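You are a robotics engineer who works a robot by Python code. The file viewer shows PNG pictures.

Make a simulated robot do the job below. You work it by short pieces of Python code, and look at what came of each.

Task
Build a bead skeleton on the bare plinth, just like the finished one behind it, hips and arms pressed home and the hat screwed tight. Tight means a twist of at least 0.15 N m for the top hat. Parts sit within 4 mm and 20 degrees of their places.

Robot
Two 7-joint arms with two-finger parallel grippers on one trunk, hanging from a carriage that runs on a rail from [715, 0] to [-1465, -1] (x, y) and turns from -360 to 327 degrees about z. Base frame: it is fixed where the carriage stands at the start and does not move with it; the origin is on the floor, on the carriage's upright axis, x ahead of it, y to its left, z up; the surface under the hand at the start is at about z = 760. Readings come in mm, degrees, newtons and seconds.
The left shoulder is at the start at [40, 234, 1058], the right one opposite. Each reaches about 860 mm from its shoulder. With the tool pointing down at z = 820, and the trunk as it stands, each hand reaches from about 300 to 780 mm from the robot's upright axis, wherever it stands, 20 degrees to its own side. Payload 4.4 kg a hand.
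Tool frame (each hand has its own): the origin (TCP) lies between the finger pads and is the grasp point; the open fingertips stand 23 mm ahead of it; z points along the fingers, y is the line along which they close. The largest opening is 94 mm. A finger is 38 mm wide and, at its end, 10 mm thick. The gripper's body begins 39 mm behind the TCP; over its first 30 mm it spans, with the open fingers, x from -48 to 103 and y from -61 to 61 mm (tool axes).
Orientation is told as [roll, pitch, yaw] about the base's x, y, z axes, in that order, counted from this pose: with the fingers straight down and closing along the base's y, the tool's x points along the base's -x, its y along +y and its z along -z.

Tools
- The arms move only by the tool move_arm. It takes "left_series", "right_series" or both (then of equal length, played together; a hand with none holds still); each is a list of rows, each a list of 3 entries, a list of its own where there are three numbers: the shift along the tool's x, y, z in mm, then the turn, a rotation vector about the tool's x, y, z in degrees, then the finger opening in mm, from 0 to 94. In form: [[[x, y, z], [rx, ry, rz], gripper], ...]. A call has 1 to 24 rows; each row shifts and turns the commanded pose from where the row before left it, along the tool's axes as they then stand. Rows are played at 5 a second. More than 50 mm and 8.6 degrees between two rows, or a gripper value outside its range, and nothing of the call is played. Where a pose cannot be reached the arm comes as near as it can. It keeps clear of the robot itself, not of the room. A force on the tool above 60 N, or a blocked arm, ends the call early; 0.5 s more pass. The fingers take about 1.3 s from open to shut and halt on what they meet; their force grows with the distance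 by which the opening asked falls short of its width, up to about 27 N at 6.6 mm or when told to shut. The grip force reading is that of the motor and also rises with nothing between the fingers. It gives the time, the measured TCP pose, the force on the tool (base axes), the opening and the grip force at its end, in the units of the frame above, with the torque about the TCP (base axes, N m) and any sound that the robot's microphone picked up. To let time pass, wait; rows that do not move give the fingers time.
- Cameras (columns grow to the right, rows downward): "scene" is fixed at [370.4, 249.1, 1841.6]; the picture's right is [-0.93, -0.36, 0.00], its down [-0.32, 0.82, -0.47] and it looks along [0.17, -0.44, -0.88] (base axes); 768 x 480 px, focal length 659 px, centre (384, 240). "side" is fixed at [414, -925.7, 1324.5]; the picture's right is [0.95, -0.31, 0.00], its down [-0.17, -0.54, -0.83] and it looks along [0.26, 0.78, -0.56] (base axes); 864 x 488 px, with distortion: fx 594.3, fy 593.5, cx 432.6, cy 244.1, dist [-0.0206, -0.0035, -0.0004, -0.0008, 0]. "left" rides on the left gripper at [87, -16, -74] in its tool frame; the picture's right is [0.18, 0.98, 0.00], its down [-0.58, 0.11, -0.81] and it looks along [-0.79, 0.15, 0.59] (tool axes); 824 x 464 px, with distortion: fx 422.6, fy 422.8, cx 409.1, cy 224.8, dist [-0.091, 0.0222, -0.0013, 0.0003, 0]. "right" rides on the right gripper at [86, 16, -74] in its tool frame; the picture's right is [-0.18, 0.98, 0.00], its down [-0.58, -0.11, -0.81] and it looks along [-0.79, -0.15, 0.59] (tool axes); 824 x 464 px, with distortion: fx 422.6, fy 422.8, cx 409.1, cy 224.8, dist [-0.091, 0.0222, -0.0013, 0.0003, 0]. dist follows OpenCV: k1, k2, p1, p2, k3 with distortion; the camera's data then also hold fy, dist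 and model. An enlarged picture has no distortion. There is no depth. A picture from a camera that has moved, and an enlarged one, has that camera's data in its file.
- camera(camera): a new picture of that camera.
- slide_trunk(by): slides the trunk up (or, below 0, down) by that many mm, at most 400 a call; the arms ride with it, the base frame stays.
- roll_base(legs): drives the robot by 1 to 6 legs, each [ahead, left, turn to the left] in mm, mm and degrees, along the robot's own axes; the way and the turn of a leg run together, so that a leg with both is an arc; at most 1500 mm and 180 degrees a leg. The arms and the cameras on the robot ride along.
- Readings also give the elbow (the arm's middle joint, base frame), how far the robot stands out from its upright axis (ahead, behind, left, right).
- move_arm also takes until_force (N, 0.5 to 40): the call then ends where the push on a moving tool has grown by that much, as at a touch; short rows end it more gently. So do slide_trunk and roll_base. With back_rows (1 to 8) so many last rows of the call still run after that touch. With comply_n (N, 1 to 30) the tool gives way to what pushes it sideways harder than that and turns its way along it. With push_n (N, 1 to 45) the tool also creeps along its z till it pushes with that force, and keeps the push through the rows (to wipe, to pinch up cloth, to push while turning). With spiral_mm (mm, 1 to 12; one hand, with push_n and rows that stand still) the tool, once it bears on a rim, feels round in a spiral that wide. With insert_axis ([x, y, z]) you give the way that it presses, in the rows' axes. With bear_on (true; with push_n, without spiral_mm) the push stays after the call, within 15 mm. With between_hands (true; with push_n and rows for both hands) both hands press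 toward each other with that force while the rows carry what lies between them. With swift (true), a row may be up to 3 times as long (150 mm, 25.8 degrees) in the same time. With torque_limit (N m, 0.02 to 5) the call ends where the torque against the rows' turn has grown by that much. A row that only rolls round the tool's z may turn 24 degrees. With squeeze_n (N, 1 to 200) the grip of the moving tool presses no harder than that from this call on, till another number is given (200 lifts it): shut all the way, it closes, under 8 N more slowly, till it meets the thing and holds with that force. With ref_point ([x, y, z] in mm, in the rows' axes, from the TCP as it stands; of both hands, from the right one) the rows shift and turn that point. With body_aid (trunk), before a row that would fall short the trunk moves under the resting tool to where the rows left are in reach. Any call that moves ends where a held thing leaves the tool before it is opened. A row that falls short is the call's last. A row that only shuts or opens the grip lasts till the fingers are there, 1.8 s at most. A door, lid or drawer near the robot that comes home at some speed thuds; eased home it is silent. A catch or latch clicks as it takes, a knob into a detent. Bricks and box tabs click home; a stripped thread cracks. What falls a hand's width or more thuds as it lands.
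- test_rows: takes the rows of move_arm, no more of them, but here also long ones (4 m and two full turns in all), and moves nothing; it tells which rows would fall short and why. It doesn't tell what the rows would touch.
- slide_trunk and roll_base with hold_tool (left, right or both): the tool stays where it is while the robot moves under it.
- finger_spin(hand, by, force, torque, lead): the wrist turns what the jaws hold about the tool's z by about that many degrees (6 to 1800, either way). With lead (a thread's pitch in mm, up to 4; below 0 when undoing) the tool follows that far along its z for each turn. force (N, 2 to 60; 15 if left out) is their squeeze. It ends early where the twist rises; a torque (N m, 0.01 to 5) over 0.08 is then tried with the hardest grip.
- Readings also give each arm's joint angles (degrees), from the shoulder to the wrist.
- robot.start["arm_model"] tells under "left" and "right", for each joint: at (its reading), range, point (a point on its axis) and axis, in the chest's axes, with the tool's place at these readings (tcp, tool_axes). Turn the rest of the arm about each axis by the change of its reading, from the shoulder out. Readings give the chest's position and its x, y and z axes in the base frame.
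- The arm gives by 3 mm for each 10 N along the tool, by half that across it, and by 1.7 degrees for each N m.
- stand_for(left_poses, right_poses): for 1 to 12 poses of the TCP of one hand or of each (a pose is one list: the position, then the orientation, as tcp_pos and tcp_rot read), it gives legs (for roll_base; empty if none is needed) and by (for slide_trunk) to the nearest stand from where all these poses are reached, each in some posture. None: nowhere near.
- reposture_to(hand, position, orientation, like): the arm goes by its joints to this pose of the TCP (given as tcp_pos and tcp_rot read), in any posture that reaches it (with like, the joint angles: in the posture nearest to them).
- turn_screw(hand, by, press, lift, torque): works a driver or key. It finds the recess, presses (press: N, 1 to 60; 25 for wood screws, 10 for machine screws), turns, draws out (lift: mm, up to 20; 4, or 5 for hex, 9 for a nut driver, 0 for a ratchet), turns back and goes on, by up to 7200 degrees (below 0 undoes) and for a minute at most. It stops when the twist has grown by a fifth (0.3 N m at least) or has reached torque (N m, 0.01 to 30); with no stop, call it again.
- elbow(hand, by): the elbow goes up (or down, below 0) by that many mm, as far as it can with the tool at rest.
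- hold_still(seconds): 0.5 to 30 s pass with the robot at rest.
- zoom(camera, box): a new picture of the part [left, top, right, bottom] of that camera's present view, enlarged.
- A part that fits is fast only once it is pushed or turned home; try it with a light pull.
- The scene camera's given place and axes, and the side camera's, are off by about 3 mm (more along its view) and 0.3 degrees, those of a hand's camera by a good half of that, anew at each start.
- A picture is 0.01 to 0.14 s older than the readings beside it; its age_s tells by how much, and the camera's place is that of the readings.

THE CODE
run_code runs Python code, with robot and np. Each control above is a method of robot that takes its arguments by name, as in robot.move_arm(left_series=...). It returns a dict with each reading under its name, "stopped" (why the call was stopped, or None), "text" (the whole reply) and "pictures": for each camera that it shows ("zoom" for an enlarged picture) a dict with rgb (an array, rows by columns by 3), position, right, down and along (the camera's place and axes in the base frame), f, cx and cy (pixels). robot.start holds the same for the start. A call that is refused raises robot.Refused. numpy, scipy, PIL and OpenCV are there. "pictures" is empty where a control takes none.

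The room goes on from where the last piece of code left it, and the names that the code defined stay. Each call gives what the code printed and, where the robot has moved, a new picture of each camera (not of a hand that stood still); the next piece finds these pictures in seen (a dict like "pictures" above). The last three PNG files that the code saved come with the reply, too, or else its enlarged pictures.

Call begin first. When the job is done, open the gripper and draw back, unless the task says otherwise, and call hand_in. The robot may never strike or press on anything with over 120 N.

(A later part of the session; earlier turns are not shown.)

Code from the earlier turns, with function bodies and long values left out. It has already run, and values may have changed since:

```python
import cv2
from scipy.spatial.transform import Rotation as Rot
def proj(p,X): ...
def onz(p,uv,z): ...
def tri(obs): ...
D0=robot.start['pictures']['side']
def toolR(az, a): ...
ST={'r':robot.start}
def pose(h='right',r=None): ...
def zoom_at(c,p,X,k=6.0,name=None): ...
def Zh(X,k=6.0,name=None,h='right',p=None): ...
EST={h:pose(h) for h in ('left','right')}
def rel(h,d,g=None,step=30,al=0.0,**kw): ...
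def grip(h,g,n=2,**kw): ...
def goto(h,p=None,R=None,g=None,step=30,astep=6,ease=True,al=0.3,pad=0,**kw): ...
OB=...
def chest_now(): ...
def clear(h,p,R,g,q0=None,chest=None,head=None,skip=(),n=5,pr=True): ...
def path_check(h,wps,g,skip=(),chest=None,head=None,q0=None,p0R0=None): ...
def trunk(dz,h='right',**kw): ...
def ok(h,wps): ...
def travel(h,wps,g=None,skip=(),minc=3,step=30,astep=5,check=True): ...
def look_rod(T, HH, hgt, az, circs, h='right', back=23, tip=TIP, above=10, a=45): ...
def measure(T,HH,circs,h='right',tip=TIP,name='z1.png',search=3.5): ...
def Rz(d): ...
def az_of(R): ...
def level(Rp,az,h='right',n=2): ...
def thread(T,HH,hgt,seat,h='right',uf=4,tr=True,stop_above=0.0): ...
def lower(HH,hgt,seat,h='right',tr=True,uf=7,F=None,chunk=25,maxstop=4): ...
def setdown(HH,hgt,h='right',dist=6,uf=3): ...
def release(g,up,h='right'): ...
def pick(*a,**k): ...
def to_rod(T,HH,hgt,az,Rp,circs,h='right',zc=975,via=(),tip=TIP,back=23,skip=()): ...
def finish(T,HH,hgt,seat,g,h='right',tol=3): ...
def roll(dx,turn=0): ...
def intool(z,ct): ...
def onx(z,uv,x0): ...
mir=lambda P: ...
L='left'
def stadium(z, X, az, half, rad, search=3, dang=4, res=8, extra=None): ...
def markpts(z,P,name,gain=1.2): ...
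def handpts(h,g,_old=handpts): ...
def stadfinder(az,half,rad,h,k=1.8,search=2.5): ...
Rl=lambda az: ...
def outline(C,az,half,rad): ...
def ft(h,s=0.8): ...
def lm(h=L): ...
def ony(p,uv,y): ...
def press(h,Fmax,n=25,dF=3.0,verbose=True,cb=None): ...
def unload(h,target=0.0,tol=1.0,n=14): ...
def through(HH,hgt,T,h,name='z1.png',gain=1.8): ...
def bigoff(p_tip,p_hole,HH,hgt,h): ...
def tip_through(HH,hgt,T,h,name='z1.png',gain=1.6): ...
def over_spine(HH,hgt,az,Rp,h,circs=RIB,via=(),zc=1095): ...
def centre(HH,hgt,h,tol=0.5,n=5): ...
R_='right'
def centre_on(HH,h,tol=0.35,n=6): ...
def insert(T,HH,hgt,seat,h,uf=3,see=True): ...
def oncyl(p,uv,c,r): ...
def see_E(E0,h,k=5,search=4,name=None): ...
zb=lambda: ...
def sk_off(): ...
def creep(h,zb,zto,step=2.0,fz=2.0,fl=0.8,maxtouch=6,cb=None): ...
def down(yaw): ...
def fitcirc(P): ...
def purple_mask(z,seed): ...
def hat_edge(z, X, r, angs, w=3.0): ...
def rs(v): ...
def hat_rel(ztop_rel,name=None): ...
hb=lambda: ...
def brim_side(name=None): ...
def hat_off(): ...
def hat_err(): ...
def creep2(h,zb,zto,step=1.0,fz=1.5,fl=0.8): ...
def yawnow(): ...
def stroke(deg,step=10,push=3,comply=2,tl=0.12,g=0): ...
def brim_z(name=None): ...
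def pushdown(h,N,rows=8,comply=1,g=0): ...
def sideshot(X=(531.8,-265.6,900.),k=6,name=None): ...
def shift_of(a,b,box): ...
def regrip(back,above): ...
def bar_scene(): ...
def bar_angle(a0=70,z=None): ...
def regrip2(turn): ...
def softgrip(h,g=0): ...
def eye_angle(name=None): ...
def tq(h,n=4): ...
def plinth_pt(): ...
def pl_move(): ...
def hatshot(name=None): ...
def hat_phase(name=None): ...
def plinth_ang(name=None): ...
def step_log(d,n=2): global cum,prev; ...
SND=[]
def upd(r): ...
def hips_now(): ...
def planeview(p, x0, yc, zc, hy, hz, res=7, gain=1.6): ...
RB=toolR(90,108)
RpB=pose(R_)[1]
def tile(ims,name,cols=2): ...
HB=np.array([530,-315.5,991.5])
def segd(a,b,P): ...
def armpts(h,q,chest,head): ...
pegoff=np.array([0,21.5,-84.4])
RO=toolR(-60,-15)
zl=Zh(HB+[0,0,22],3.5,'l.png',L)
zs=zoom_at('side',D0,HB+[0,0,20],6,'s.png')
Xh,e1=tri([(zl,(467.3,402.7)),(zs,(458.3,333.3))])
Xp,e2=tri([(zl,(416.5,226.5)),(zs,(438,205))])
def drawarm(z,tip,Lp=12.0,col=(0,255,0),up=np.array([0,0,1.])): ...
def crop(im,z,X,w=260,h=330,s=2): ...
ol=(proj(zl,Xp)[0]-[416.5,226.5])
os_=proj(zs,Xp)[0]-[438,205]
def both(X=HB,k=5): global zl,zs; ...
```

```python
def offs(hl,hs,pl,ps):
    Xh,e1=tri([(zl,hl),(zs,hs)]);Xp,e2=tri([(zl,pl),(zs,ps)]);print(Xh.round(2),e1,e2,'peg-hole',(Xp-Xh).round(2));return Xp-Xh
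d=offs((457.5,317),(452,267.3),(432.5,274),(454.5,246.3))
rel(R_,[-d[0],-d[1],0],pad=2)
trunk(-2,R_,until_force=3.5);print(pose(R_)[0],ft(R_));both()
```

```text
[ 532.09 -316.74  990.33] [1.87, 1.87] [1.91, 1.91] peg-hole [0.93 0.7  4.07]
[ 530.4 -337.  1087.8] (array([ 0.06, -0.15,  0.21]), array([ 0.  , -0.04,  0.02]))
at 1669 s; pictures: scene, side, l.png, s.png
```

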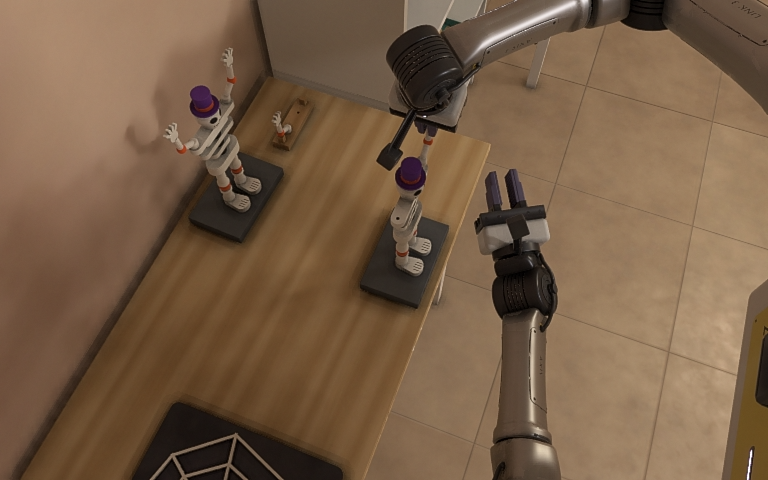

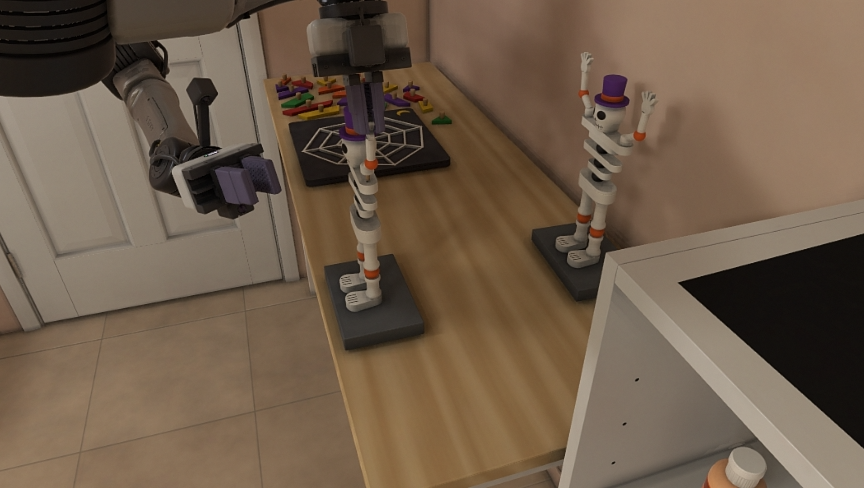

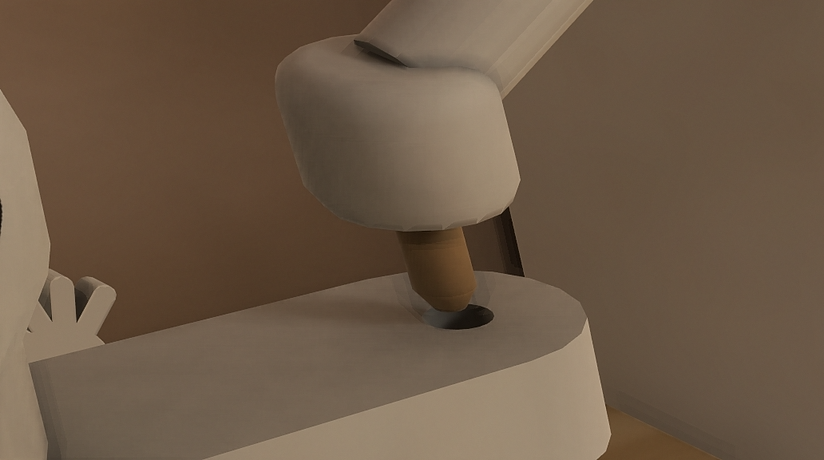

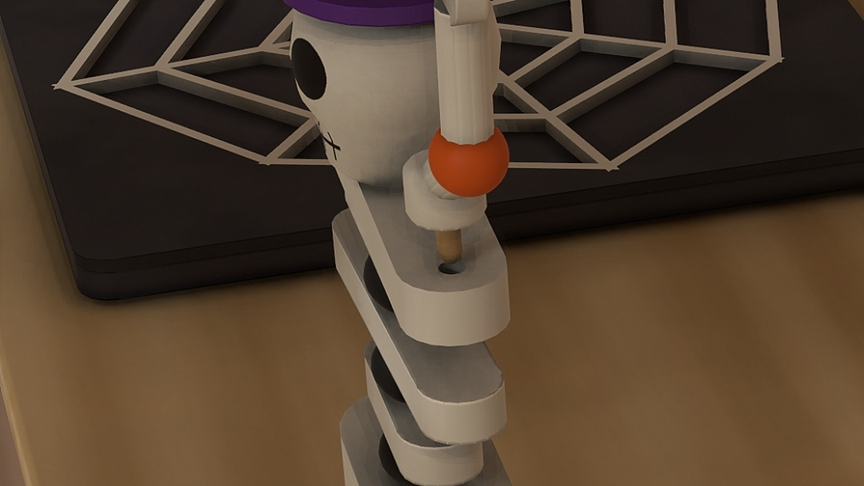

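```python
d=offs((458.5,316.5),(452,267.3),(453.5,307),(450.5,260))
z_tip0=EST[R_][0][2]-d[2]   # TCP z at which the tip is level with the bar top
dep=lambda: EST[R_][0][2]-z_tip0
print(hips_now())
creep2(R_,dep,-8,1.0,fz=1.5)
print(SND[-2:]);both()
```

```text
[ 532.11 -316.94  990.51] [1.78, 1.78] [1.95, 1.95] peg-hole [-0.19  0.45  1.25]
[-0.3  -0.29]
  bottom 0.2 [-0.11 -0.08  0.12] [0.02 0.01 0.04] 
  bottom -0.8 [ 0.06 -0.11  0.16] [-0.01  0.    0.  ] 
  bottom -1.8 [-0.1  -0.62  0.15] [-0.01 -0.01  0.  ] 
  bottom -2.8 [ 0.12 -0.22  0.01] [0.02 0.   0.  ] 
  bottom -3.8 [-0.04  0.33 -0.02] [-0.03 -0.01 -0.02] 
  bottom -4.8 [0.24 0.05 0.11] [-0.03 -0.02 -0.04] 
  bottom -5.8 [-0.04 -0.1  -0.08] [-0.03  0.02 -0.02] 
  bottom -6.8 [-0.07 -0.06 -0.14] [-0.04  0.02  0.01] 
  bottom -7.8 [ 0.05  0.27 -0.22] [ 0.01 -0.01 -0.06] 
  bottom -8.0 [ 0.29 -0.28 -0.34] [ 0.01  0.01 -0.01] 
[]
at 1682 s; pictures: scene, right, left, side, l.png, s.png
```

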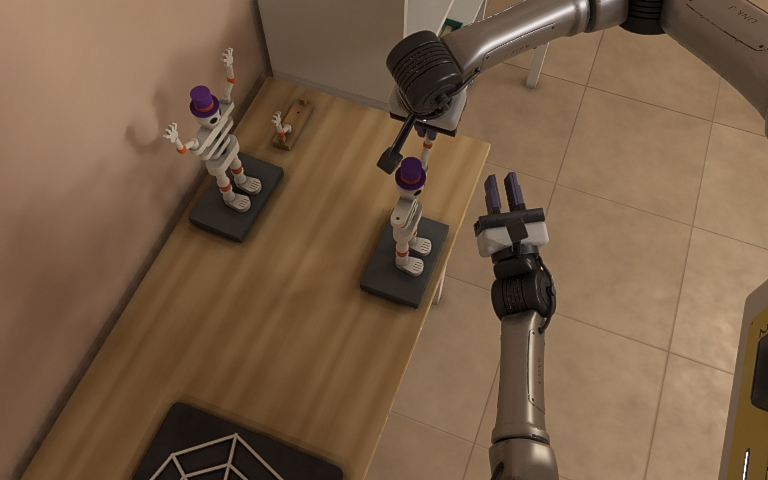

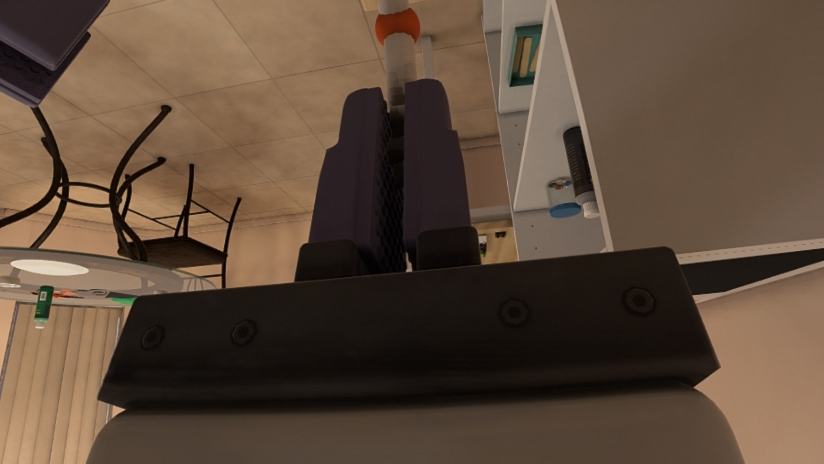

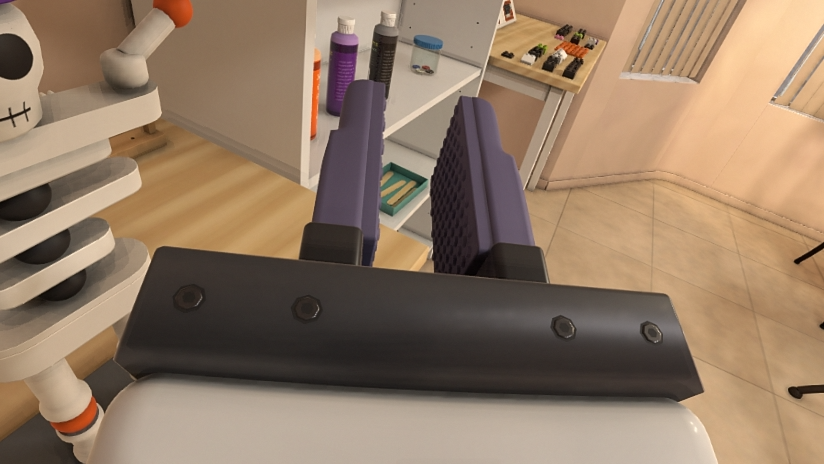

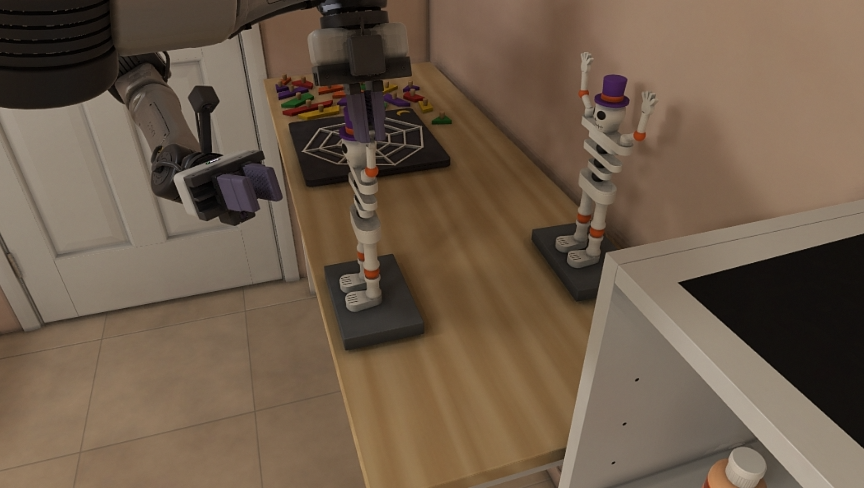

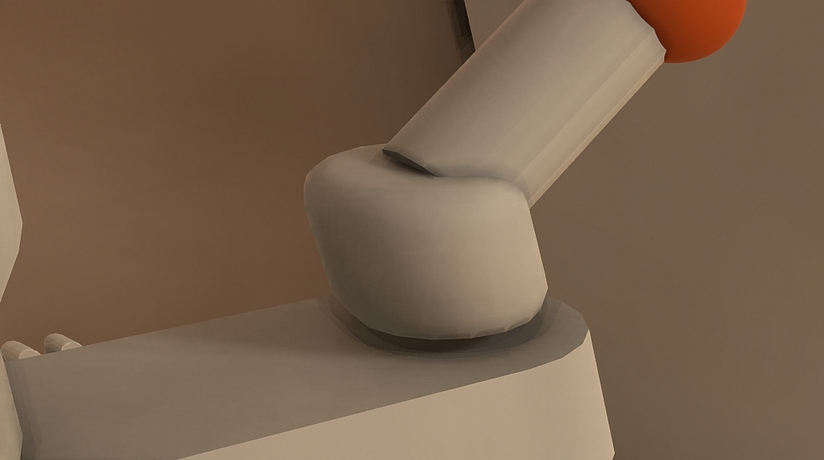

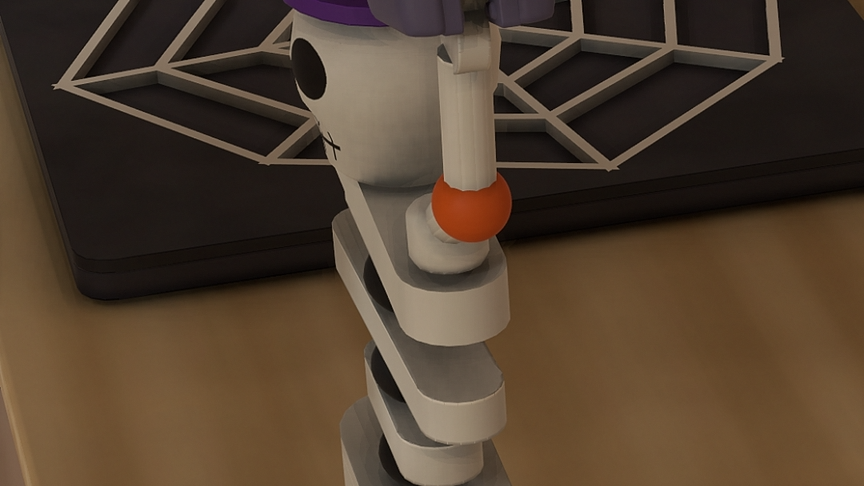

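```python
def seat(h,fmax=6,step=0.5,nmax=12):
    n0=len(SND)
    for i in range(nmax):
        trunk(-step,h,until_force=6);F,Tq=ft(h,0.6)
        print('  depth',round(dep(),1),F,Tq,hips_now())
        if len(SND)>n0 or F[2]>fmax: break
seat(R_,4.0)
print(SND);both()
```

```text
depth -8.5 [ 0.03 -0.18  0.19] [0.   0.02 0.  ] [-0.29 -0.29]
  depth -9.0 [-0.51 -0.04 -0.51] [-0.02 -0.03  0.01] [-0.29 -0.29]
  !! heard: snap, pop
  depth -9.5 [-0.04  0.77  0.56] [ 0.25 -0.03  0.02] [-0.31 -0.85]
[(1684.7, 'heard: snap, pop')]
at 1686 s; pictures: scene, side, l.png, s.png
```

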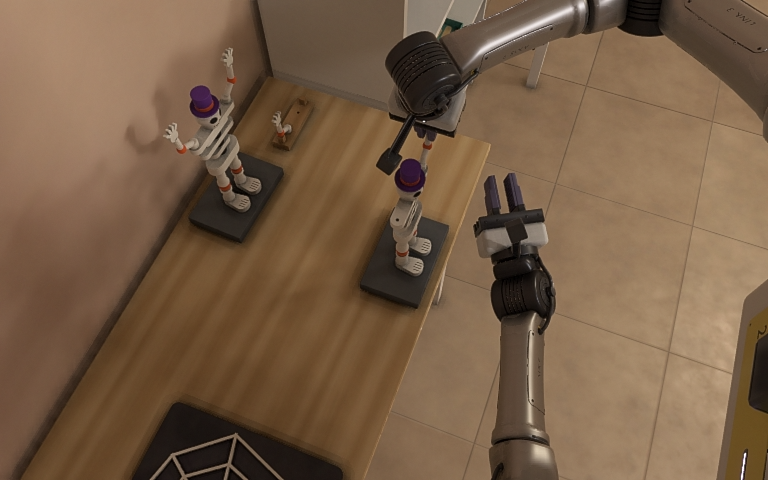

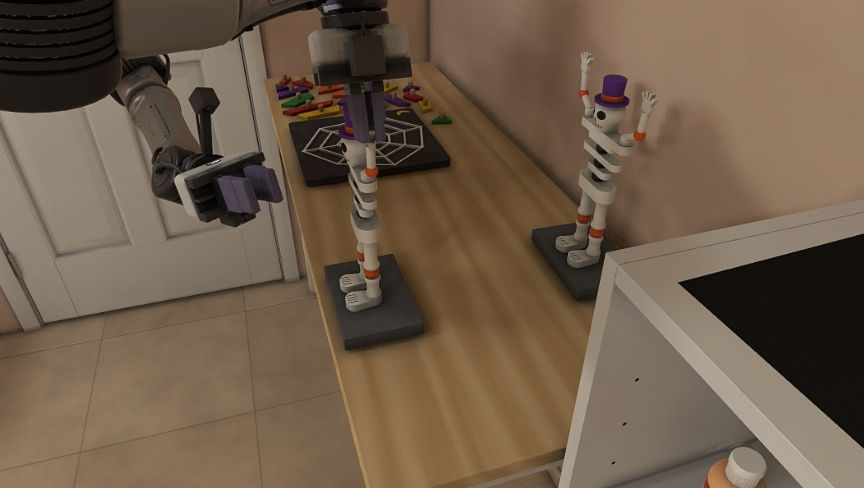

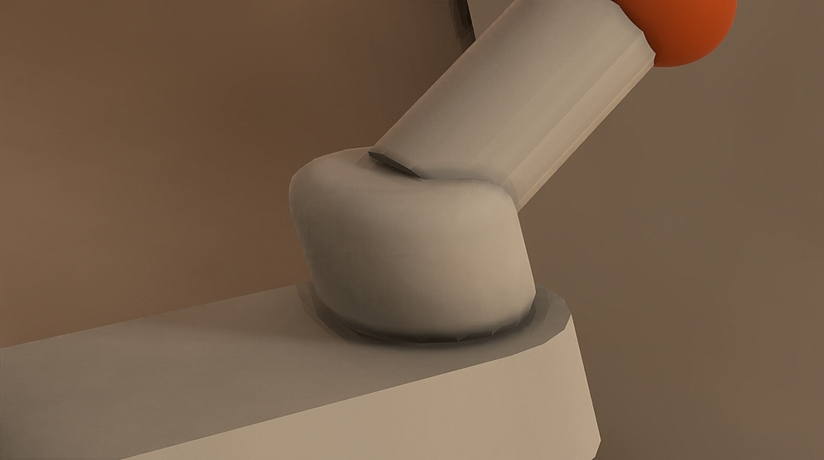

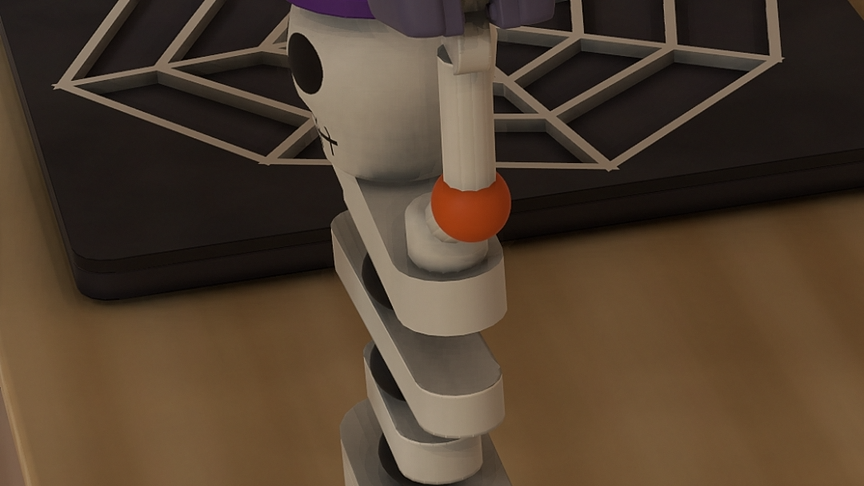

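```python
def turn_about(h,c,rv,d=(0,0,0),**kw):
    p0,R0=EST[h];Q=Rot.from_rotvec(rv,degrees=True).as_matrix()
    return goto(h,c+Q@(p0-c)+np.array(d,float),Q@R0,al=0,pad=1,**kw)
for i in range(3):
    c=EST[R_][0]+pegoff
    turn_about(R_,c,[0.5,0,0],[0,-0.3,0]);F,Tq=ft(R_,0.6);print(F,Tq,hips_now())
    if abs(Tq[0])<0.06: break
print(SND);both()
```

```text
[ 0.95  0.26 -0.05] [ 0.11  0.   -0.01] [-0.41 -0.46]
[ 0.13 -0.28 -0.77] [-0.05 -0.07  0.04] [-0.43 -0.43]
[(1684.7, 'heard: snap, pop')]
at 1688 s; pictures: scene, side, l.png, s.png
```

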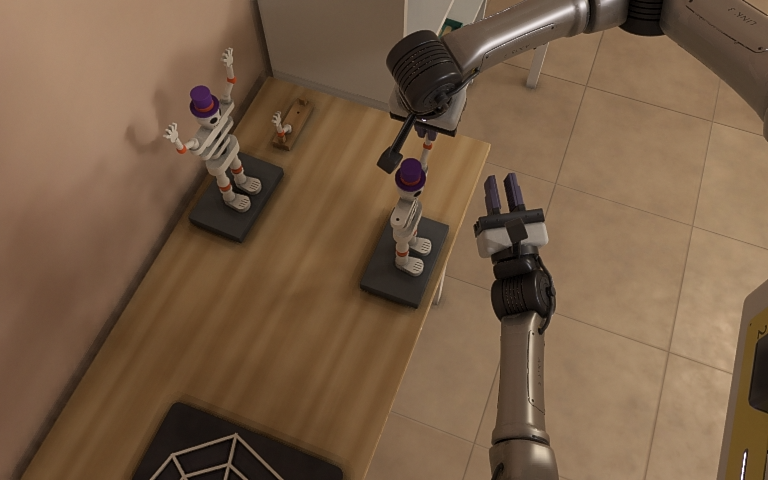

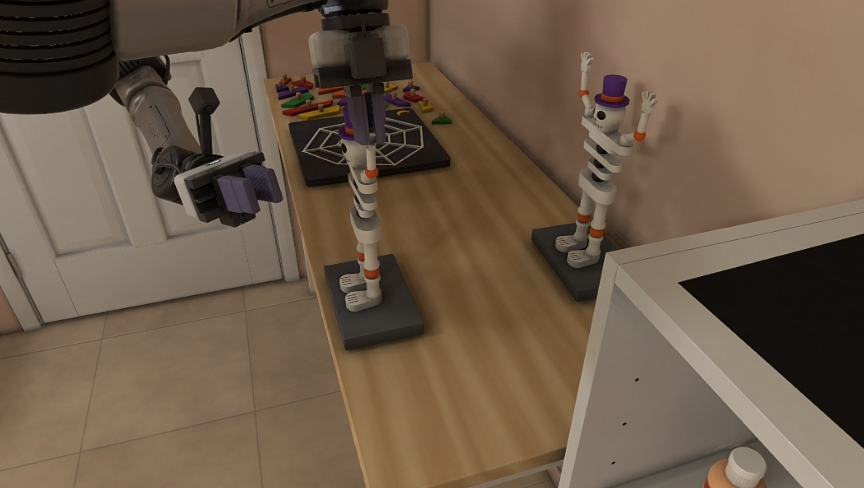

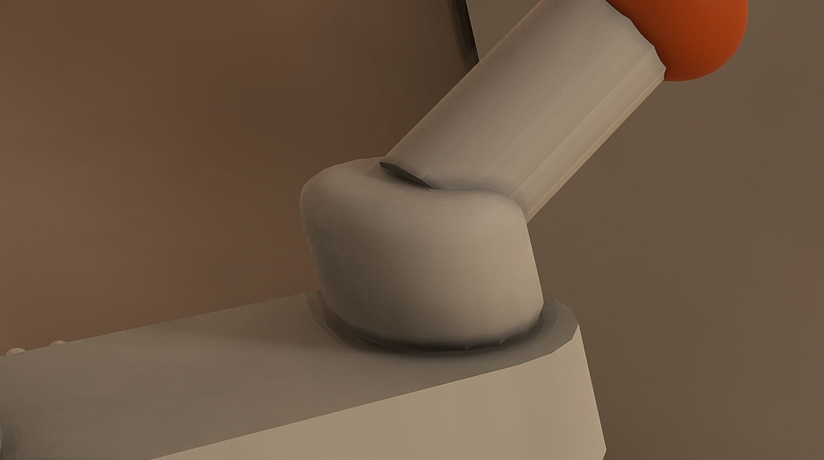

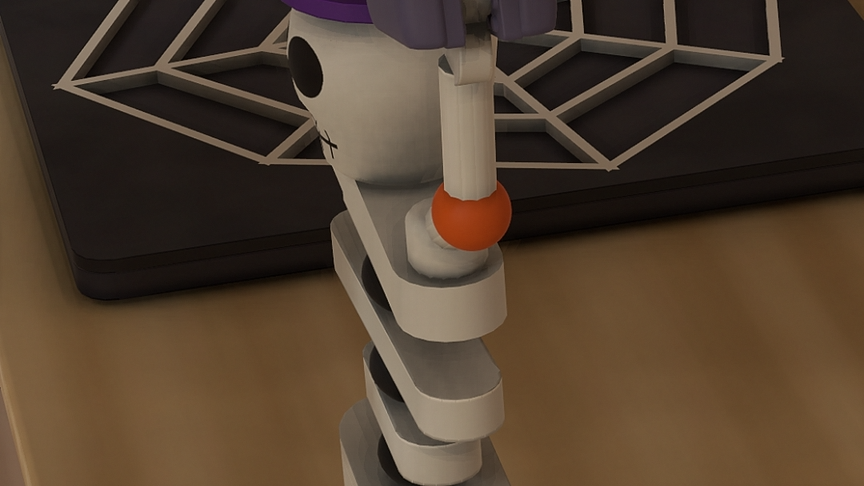

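```python
rel(R_,[0.5,0,0],pad=1);print(ft(R_,0.6))
seat(R_,3.5,0.4,8)
print(SND);both()
```

```text
(array([-0.44, -0.81, -0.3 ]), array([-0.06,  0.  , -0.01]))
  depth -10.3 [-0.12 -0.61 -0.59] [-0.1   0.02  0.01] [-0.33 -0.44]
  depth -10.7 [-0.31 -0.76  1.84] [0.01 0.02 0.01] [-0.31 -0.28]
  depth -11.1 [ 0.24 -0.98  1.87] [ 0.02 -0.02  0.  ] [-0.32 -0.27]
  depth -11.5 [-0.19 -1.07  1.98] [ 0.01 -0.04  0.01] [-0.32 -0.28]
  depth -11.9 [-0.09 -1.16  2.18] [ 0.03 -0.04  0.01] [-0.33 -0.27]
  depth -12.3 [-0.08 -1.62  4.17] [0.11 0.03 0.  ] [-0.27 -0.17]
[(1684.7, 'heard: snap, pop')]
at 1696 s; pictures: scene, side, l.png, s.png
```

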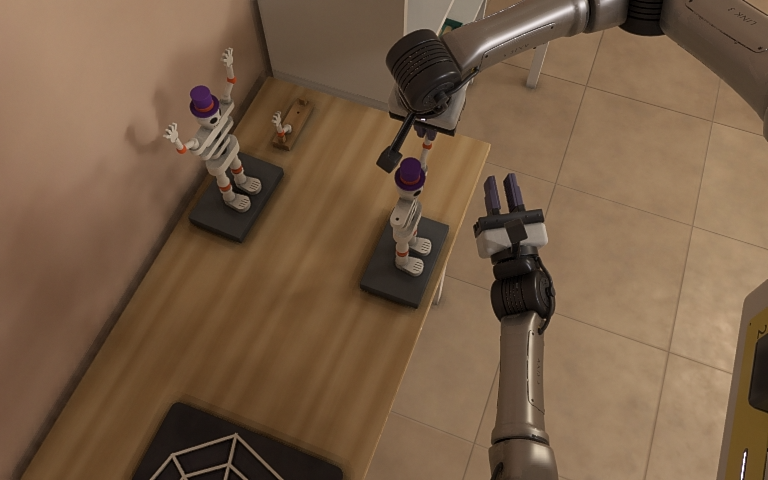

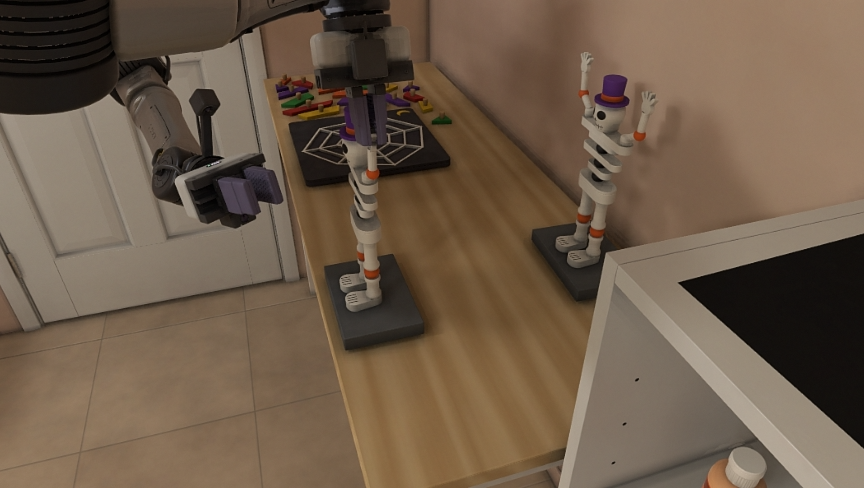

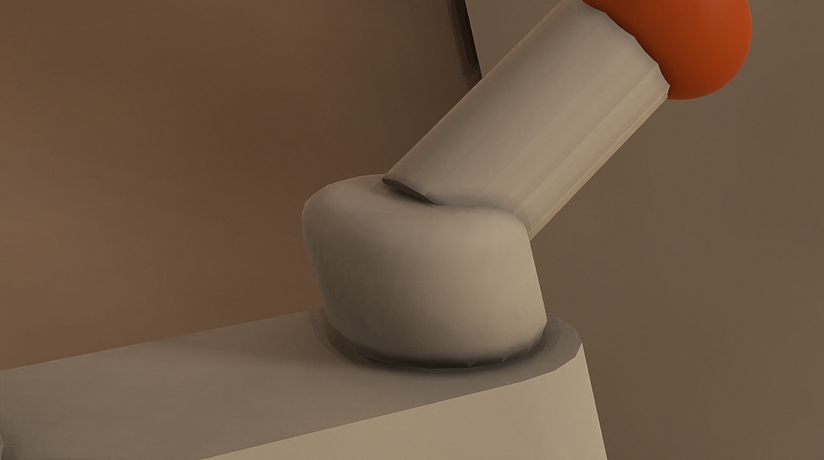

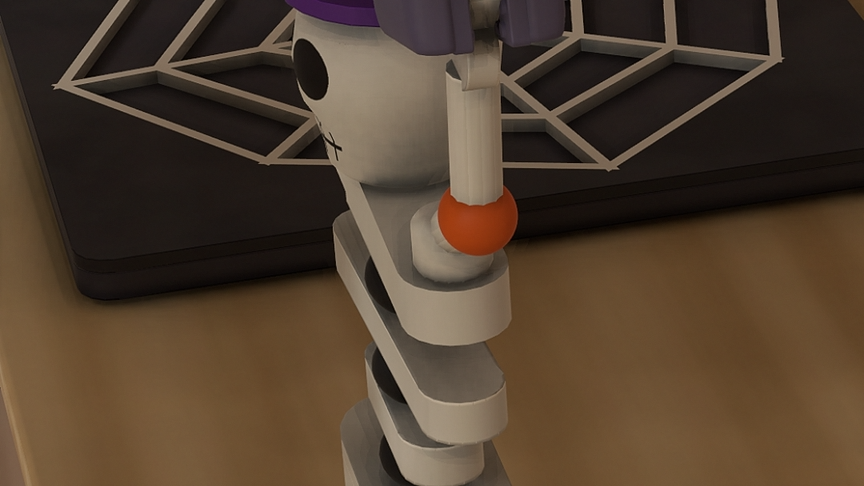

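```python
trunk(1.2,R_);rel(R_,[-0.2,-0.4,0],pad=1);print(ft(R_,0.6),hips_now())
for g in (6,9,14,22): grip(R_,g,2)
print(ft(R_,0.6),hips_now(),SND)
both()
```

```text
(array([ 0.25, -1.31,  2.65]), array([0.04, 0.04, 0.02])) [-0.36 -0.08]
(array([0.05, 0.07, 0.17]), array([-0.03, -0.01,  0.02])) [-0.34  0.09] [(1684.7, 'heard: snap, pop')]
at 1703 s; pictures: scene, right, side, l.png, s.png
```

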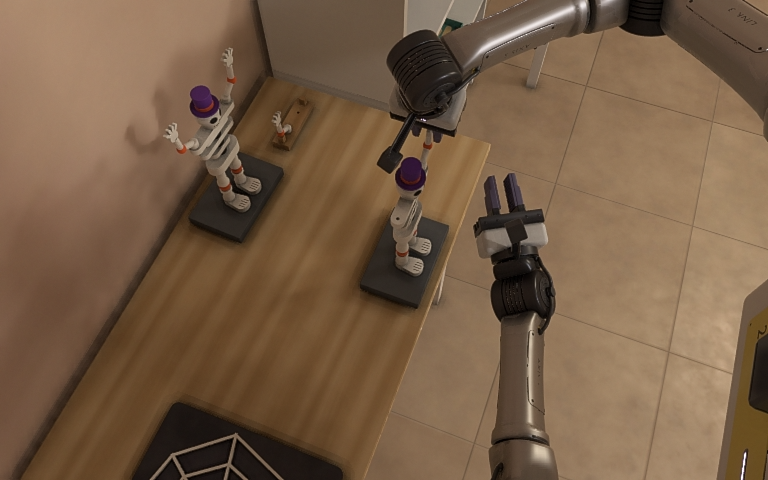

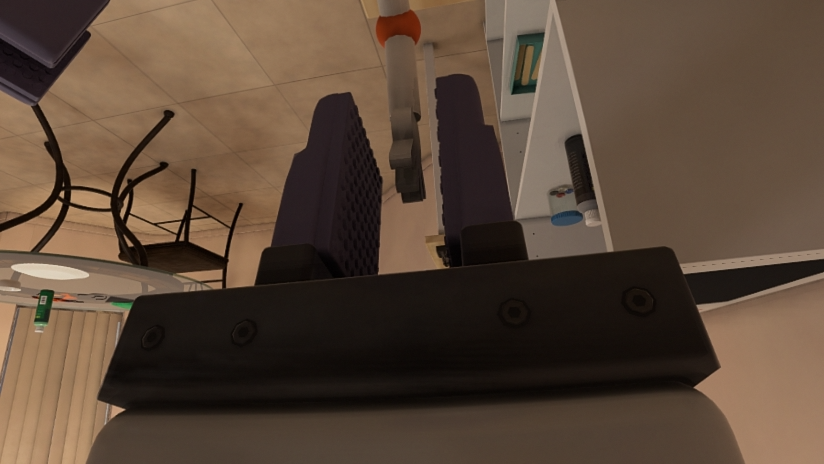

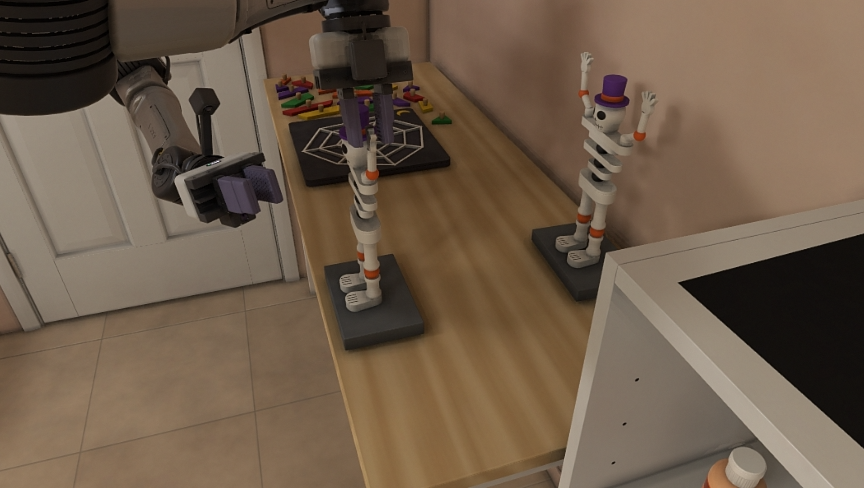

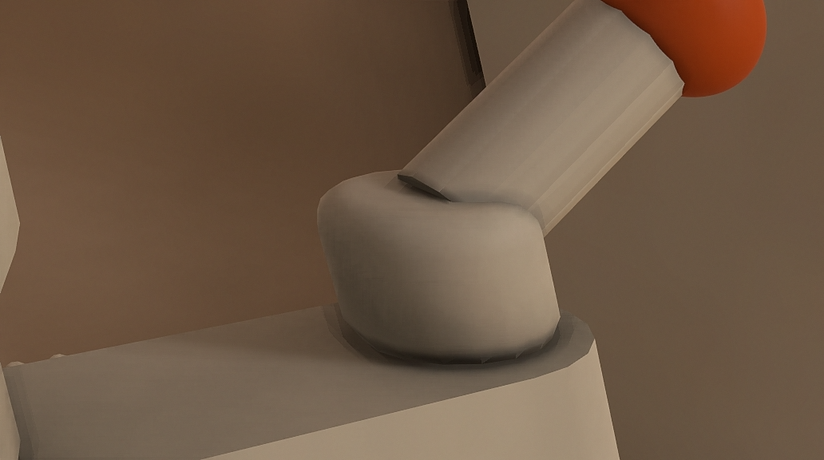

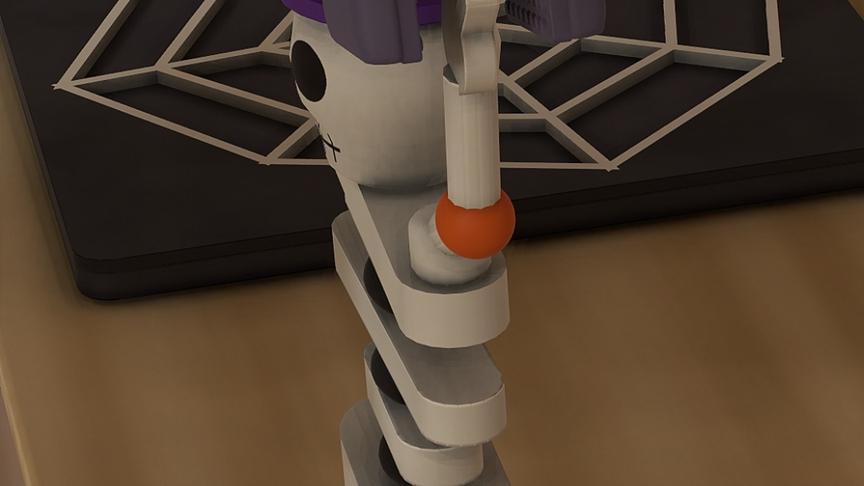

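```python
qRB=np.array(ST['r']['right_joint angles'])
trunk(60,R_,until_force=4)
OB['myB']=('b',[521,-360,991],[540,-306,1078])
travel(L,[((395,-200,1090),RO),((430,-80,1150),toolR(-70,10)),((490,0,1190),toolR(-80,30))],g=40,step=35)
travel(R_,[((535,-420,1145),RB),((565,-460,1150),RB)],step=30)
print(pose(R_)[0],pose(L)[0],chest_now(),hips_now(),SND)
PA=np.array([849,-423.4,861.4]);RA=toolR(-90,108)
print(RA.round(2),toolR(0,90).round(2))
ch,hd=chest_now()
q=path_check(R_,[((565,-460,1150),toolR(45,95)),((565,-455,1150),toolR(0,90)),((565,-450,1150),toolR(-45,95)),((580,-450,1140),toolR(-80,100))],22)
```

```text
clear [(70, 'fing-head'), (83, 'fing-myB'), (85, 'body-head'), (92, 'fing-spine')]
  clear [(32, 'fing-myB'), (77, 'fing-head'), (89, 'body-myB'), (96, 'cam-myB')]
[ 563.6 -459.7 1148.7] [ 489.6   -1.5 1190.1] (array([  31.3,    1.1, 1404.3]), -0.7) [-0.72 -0.31] [(1684.7, 'heard: snap, pop')]
[[ 0.   -1.   -0.  ]
 [-0.95 -0.    0.31]
 [-0.31 -0.   -0.95]] [[ 1.  0.  0.]
 [ 0. -1.  0.]
 [ 0.  0. -1.]]
  [ 565. -460. 1150.] q [  64.   60.  -67.   85. -105.   94.  -23.] err 0.0 [(90, 'fing-myB'), (115, 'body-myB'), (116, 'cam-myB'), (143, 'fing-cab'), (146, 'cam-head')]
  [ 565. -455. 1150.] q [  61.   61.  -62.   87. -104.   91.   22.] err 0.0 [(89, 'fing-myB'), (119, 'body-myB'), (148, 'fing-cab'), (159, 'fing-head'), (164, 'body-cab')]
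  [ 565. -450. 1150.] q [  60.   59.  -60.   84. -101.   94.   65.] err 0.0 [(83, 'fing-myB'), (120, 'body-myB'), (149, 'fing-cab'), (150, 'fing-head'), (155, 'cam-cab')]
  [ 580. -450. 1140.] q [ 58.  57. -57.  79. -98.  91.  96.] err 0.0 [(84, 'fing-myB'), (130, 'body-myB'), (139, 'cam-cab'), (148, 'fing-cab'), (151, 'fing-head')]
at 1715 s; pictures: scene, right, left, side, 2920_zoom.png
```

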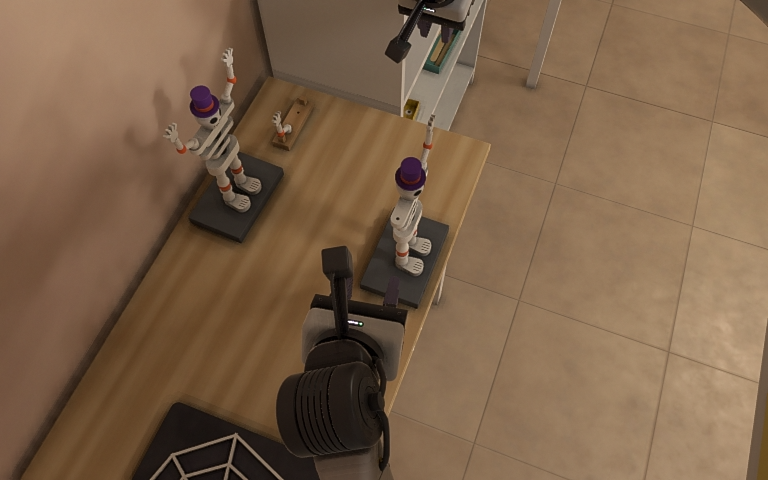

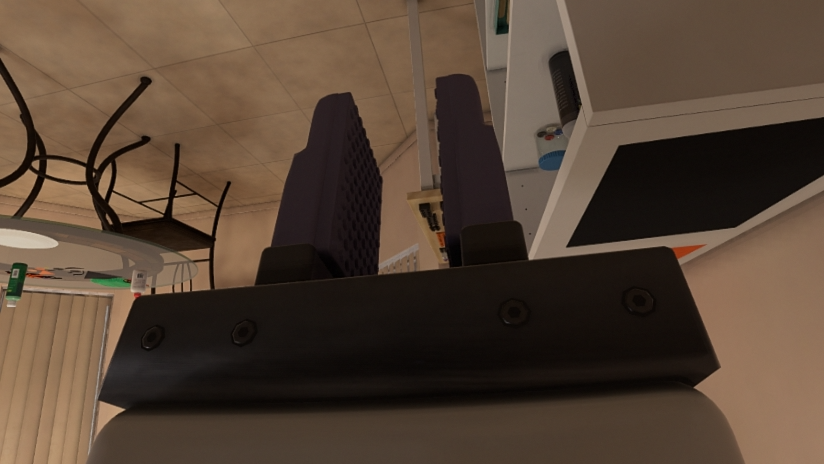

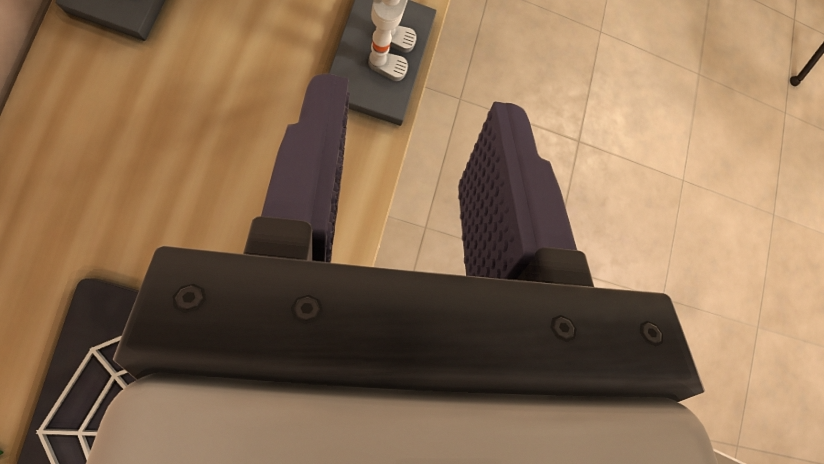

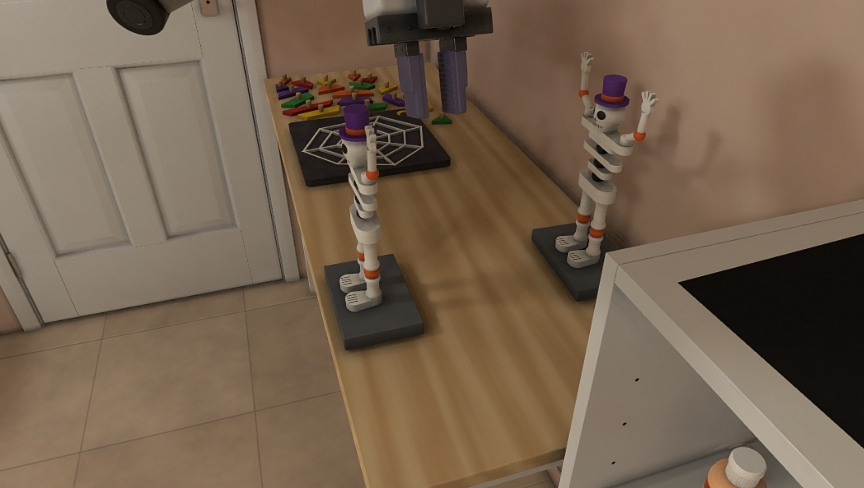

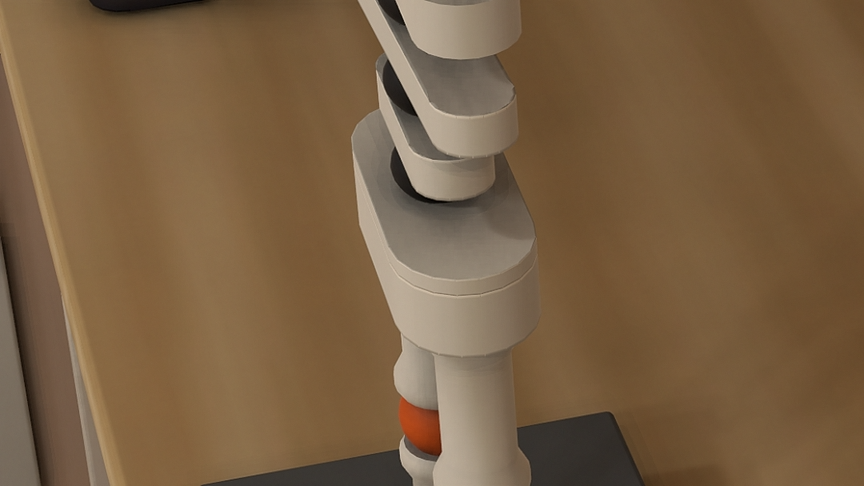

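```python
travel(R_,[((565,-460,1150),toolR(45,95)),((565,-455,1150),toolR(0,90)),((565,-450,1150),toolR(-45,95)),((580,-445,1150),toolR(-80,100))],g=22,astep=7)
q=np.array(ST['r']['right_joint angles']);p0,R0=EST[R_];ch,hd=chest_now()
for dx,dz in ((100,0),(194,0),(194,-100),(194,-205)):
    q,e,Lc=clear(R_,p0+[dx,0,dz],R0,22,q,ch+[dx,0,dz],hd,pr=False);print(dx,dz,Lc[:3])
    _,e,Lc=clear(L,EST[L][0]+[dx,0,dz],EST[L][1],40,None,ch+[dx,0,dz],hd,pr=False);print('   L',Lc[:2])
ch2=ch+[194,0,-205]
path_check(R_,[((780,-440,925),RA),((800,-430,905),RA),(PA+[0,0,40],RA),(PA,RA)],22,skip=('armA',),chest=ch2,head=hd,q0=q,p0R0=(p0+[194,0,-205],R0))
```

```text
clear [(82, 'fing-myB'), (114, 'cam-myB'), (115, 'body-myB'), (143, 'fing-cab')]
100 0 [(137, 'cam', 'cab'), (142, 'fing', 'cab'), (143, 'fing', 'myB')]
   L [(248, 'fing', 'head'), (250, 'elbow', 'web')]
194 0 [(89, 'fing', 'mtop'), (114, 'wrist', 'wall'), (124, 'body', 'mtop')]
   L [(227, 'body', 'wall'), (228, 'fing', 'mtop')]
194 -100 [(46, 'cam', 'cab'), (55, 'body', 'mtop'), (73, 'fing', 'mtop')]
   L [(132, 'elbow', 'web'), (147, 'elbow', 'table')]
194 -205 [(19, 'cam', 'cab'), (49, 'fore', 'cab'), (54, 'body', 'mtop')]
   L [(27, 'elbow', 'web'), (42, 'elbow', 'table')]
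  [ 780. -440.  925.] q [ 55.  56. -53.  76. -92.  87. 103.] err 0.0 [(17, 'cam-cab'), (36, 'fore-cab'), (41, 'wrist-cab'), (56, 'body-mtop'), (67, 'wrist-mtop')]
  [ 800. -430.  905.] q [ 55.  52. -54.  71. -94.  86. 101.] err 0.0 [(27, 'cam-cab'), (42, 'body-mtop'), (45, 'fore-cab'), (50, 'wrist-cab'), (56, 'wrist-mtop')]
  [ 849. -423.  901.] q [ 61.  43. -56.  55. -96.  87.  95.] err 0.0 [(26, 'upper-myB'), (30, 'body-mtop'), (30, 'cam-cab'), (35, 'elbow-myB'), (39, 'wrist-mtop')]
  [ 849. -423.  861.] q [ 59.  41. -56.  51. -97.  84.  91.] err 0.0 [(16, 'upper-myB'), (24, 'elbow-myB'), (33, 'cam-cab'), (36, 'body-mtop'), (39, 'fing-stbase')]
at 1723 s; pictures: scene, right, side
```

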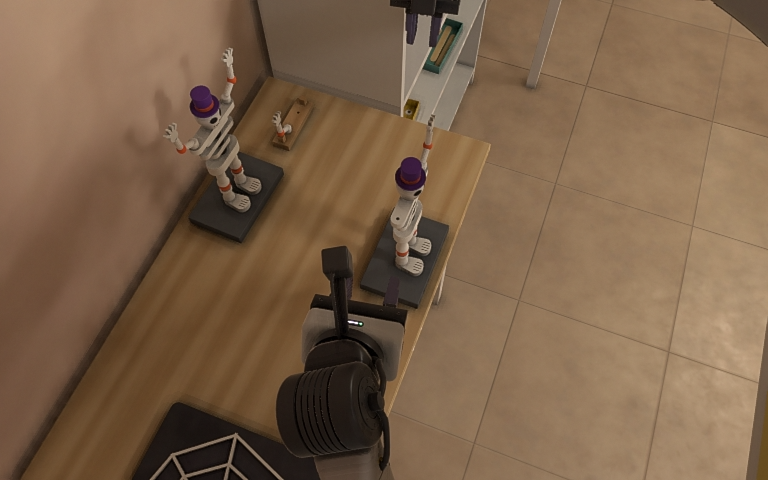

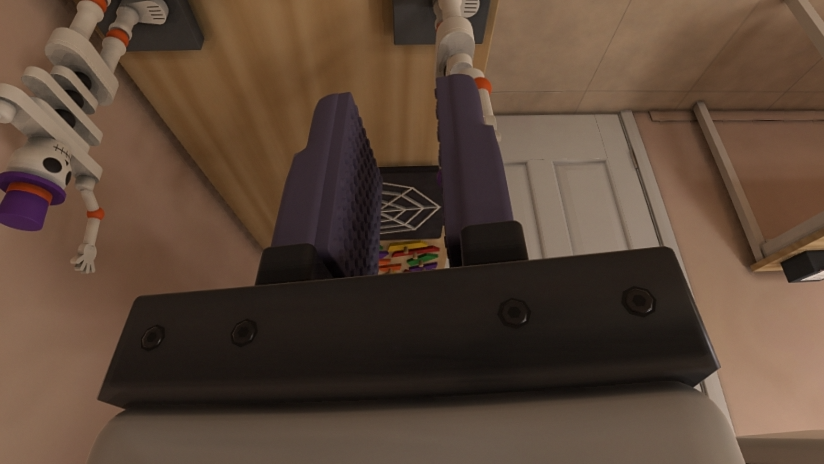

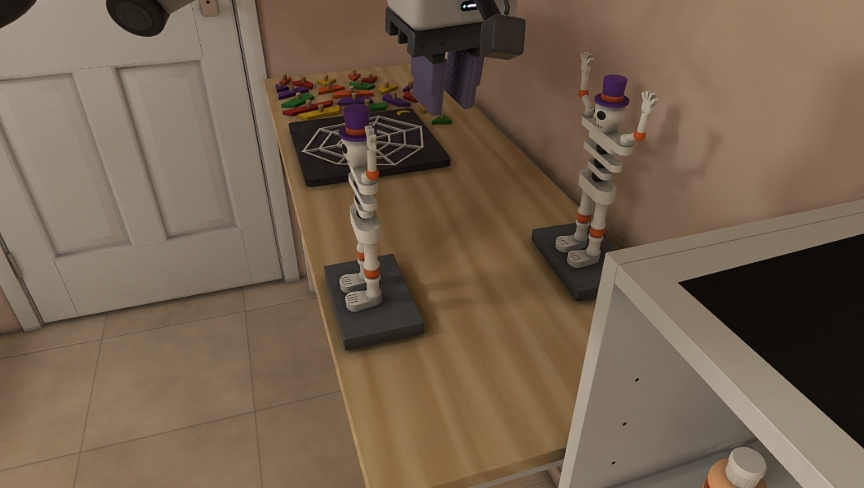

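```python
print(ST['r']['left_elbow'],ST['r']['left_joint angles'],ST['r']['right_elbow'])
q00=np.array(ST['r']['right_joint angles'])
for bx in (225,260,290):
  for cz in (1240,1290):
    ch2=np.array([bx,1,cz]);q=q00
    for s in np.linspace(0,1,6):
        q,e,Lc=clear(R_,(p0+ch2-ch)*(1-s)+PA*s,RA,22,q,ch2,hd,skip=('armA',),pr=False)
    print(bx,cz,q.round(0),round(e,1),armpts(R_,q,ch2,hd)[3].round(0),Lc[:6])
```

```text
[259.5, 313.9, 1085.8] [26.1, 14.8, -29.2, 116.1, -116.2, 76.3, -27.6] [267.6, -537.3, 1298.1]
225 1240 [ 57.  38. -57.  44. -97.  80.  87.] 0.0 [ 531. -447. 1087.] [(7, 'elbow', 'myB'), (10, 'upper', 'myB'), (33, 'cam', 'cab'), (37, 'fore', 'myB'), (39, 'fing', 'stbase'), (39, 'wrist', 'mtop')]
225 1290 [ 57.  32. -57.  31. -97.  76.  79.] 0.0 [ 546. -415. 1123.] [(-9, 'elbow', 'myB'), (10, 'upper', 'myB'), (21, 'fore', 'myB'), (33, 'cam', 'cab'), (39, 'fing', 'stbase'), (39, 'wrist', 'mtop')]
260 1240 [ 52.  45. -56.  58. -96.  79.  94.] 0.0 [ 529. -483. 1080.] [(30, 'upper', 'myB'), (33, 'cam', 'cab'), (39, 'fing', 'stbase'), (39, 'wrist', 'mtop'), (42, 'body', 'mtop'), (43, 'elbow', 'myB')]
260 1290 [ 50.  41. -57.  50. -97.  75.  88.] 0.0 [ 537. -462. 1112.] [(27, 'elbow', 'myB'), (33, 'cam', 'cab'), (33, 'upper', 'myB'), (39, 'fing', 'stbase'), (39, 'wrist', 'mtop'), (42, 'body', 'mtop')]
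290 1240 [ 48.  50. -56.  68. -95.  78.  98.] 0.0 [ 530. -507. 1080.] [(33, 'cam', 'cab'), (37, 'upper', 'myB'), (39, 'fing', 'stbase'), (39, 'wrist', 'mtop'), (42, 'body', 'mtop'), (44, 'wrist', 'wall')]
290 1290 [ 46.  46. -57.  61. -96.  74.  93.] 0.0 [ 537. -489. 1110.] [(33, 'cam', 'cab'), (39, 'fing', 'stbase'), (39, 'wrist', 'mtop'), (42, 'body', 'mtop'), (44, 'wrist', 'wall'), (47, 'upper', 'myB')]
at 1723 s; pictures: none, as the robot has not moved
```

```python
travel(R_,[((530,-445,1160),toolR(-80,100))])
roll(247)
trunk(-140,R_,until_force=6)
ch,hd=chest_now();print(ch,pose(R_)[0],pose(L)[0],ST['r']['left_elbow'],ST['r']['right_elbow'])
wp=[((780,-435,940),RA),((800,-428,910),RA),(PA+[0,0,45],RA)]
path_check(R_,wp,22)
```

```text
Traceback (most recent call last):
  File "code198", line 1, in <module>
    travel(R_,[((530,-445,1160),toolR(-80,100))])
    ~~~~~~^^^^^^^^^^^^^^^^^^^^^^^^^^^^^^^^^^^^^^^
  File "code43", line 8, in travel
    ok(h,wps)
    ~~^^^^^^^
  File "code43", line 5, in ok
    if 'every row' not in t: raise RuntimeError(t)
                             ^^^^^^^^^^^^^^^^^^^^^
RuntimeError: right hand would fall short: row 1 (row 1: joint 6, 7 at its end (1 is at the shoulder); short by 11.0 mm and 21.0 degrees; another posture of the arm reaches the last pose; with body_aid the robot looks for a place from which the rows are in reach)
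at 1723 s; pictures: scene, side
```

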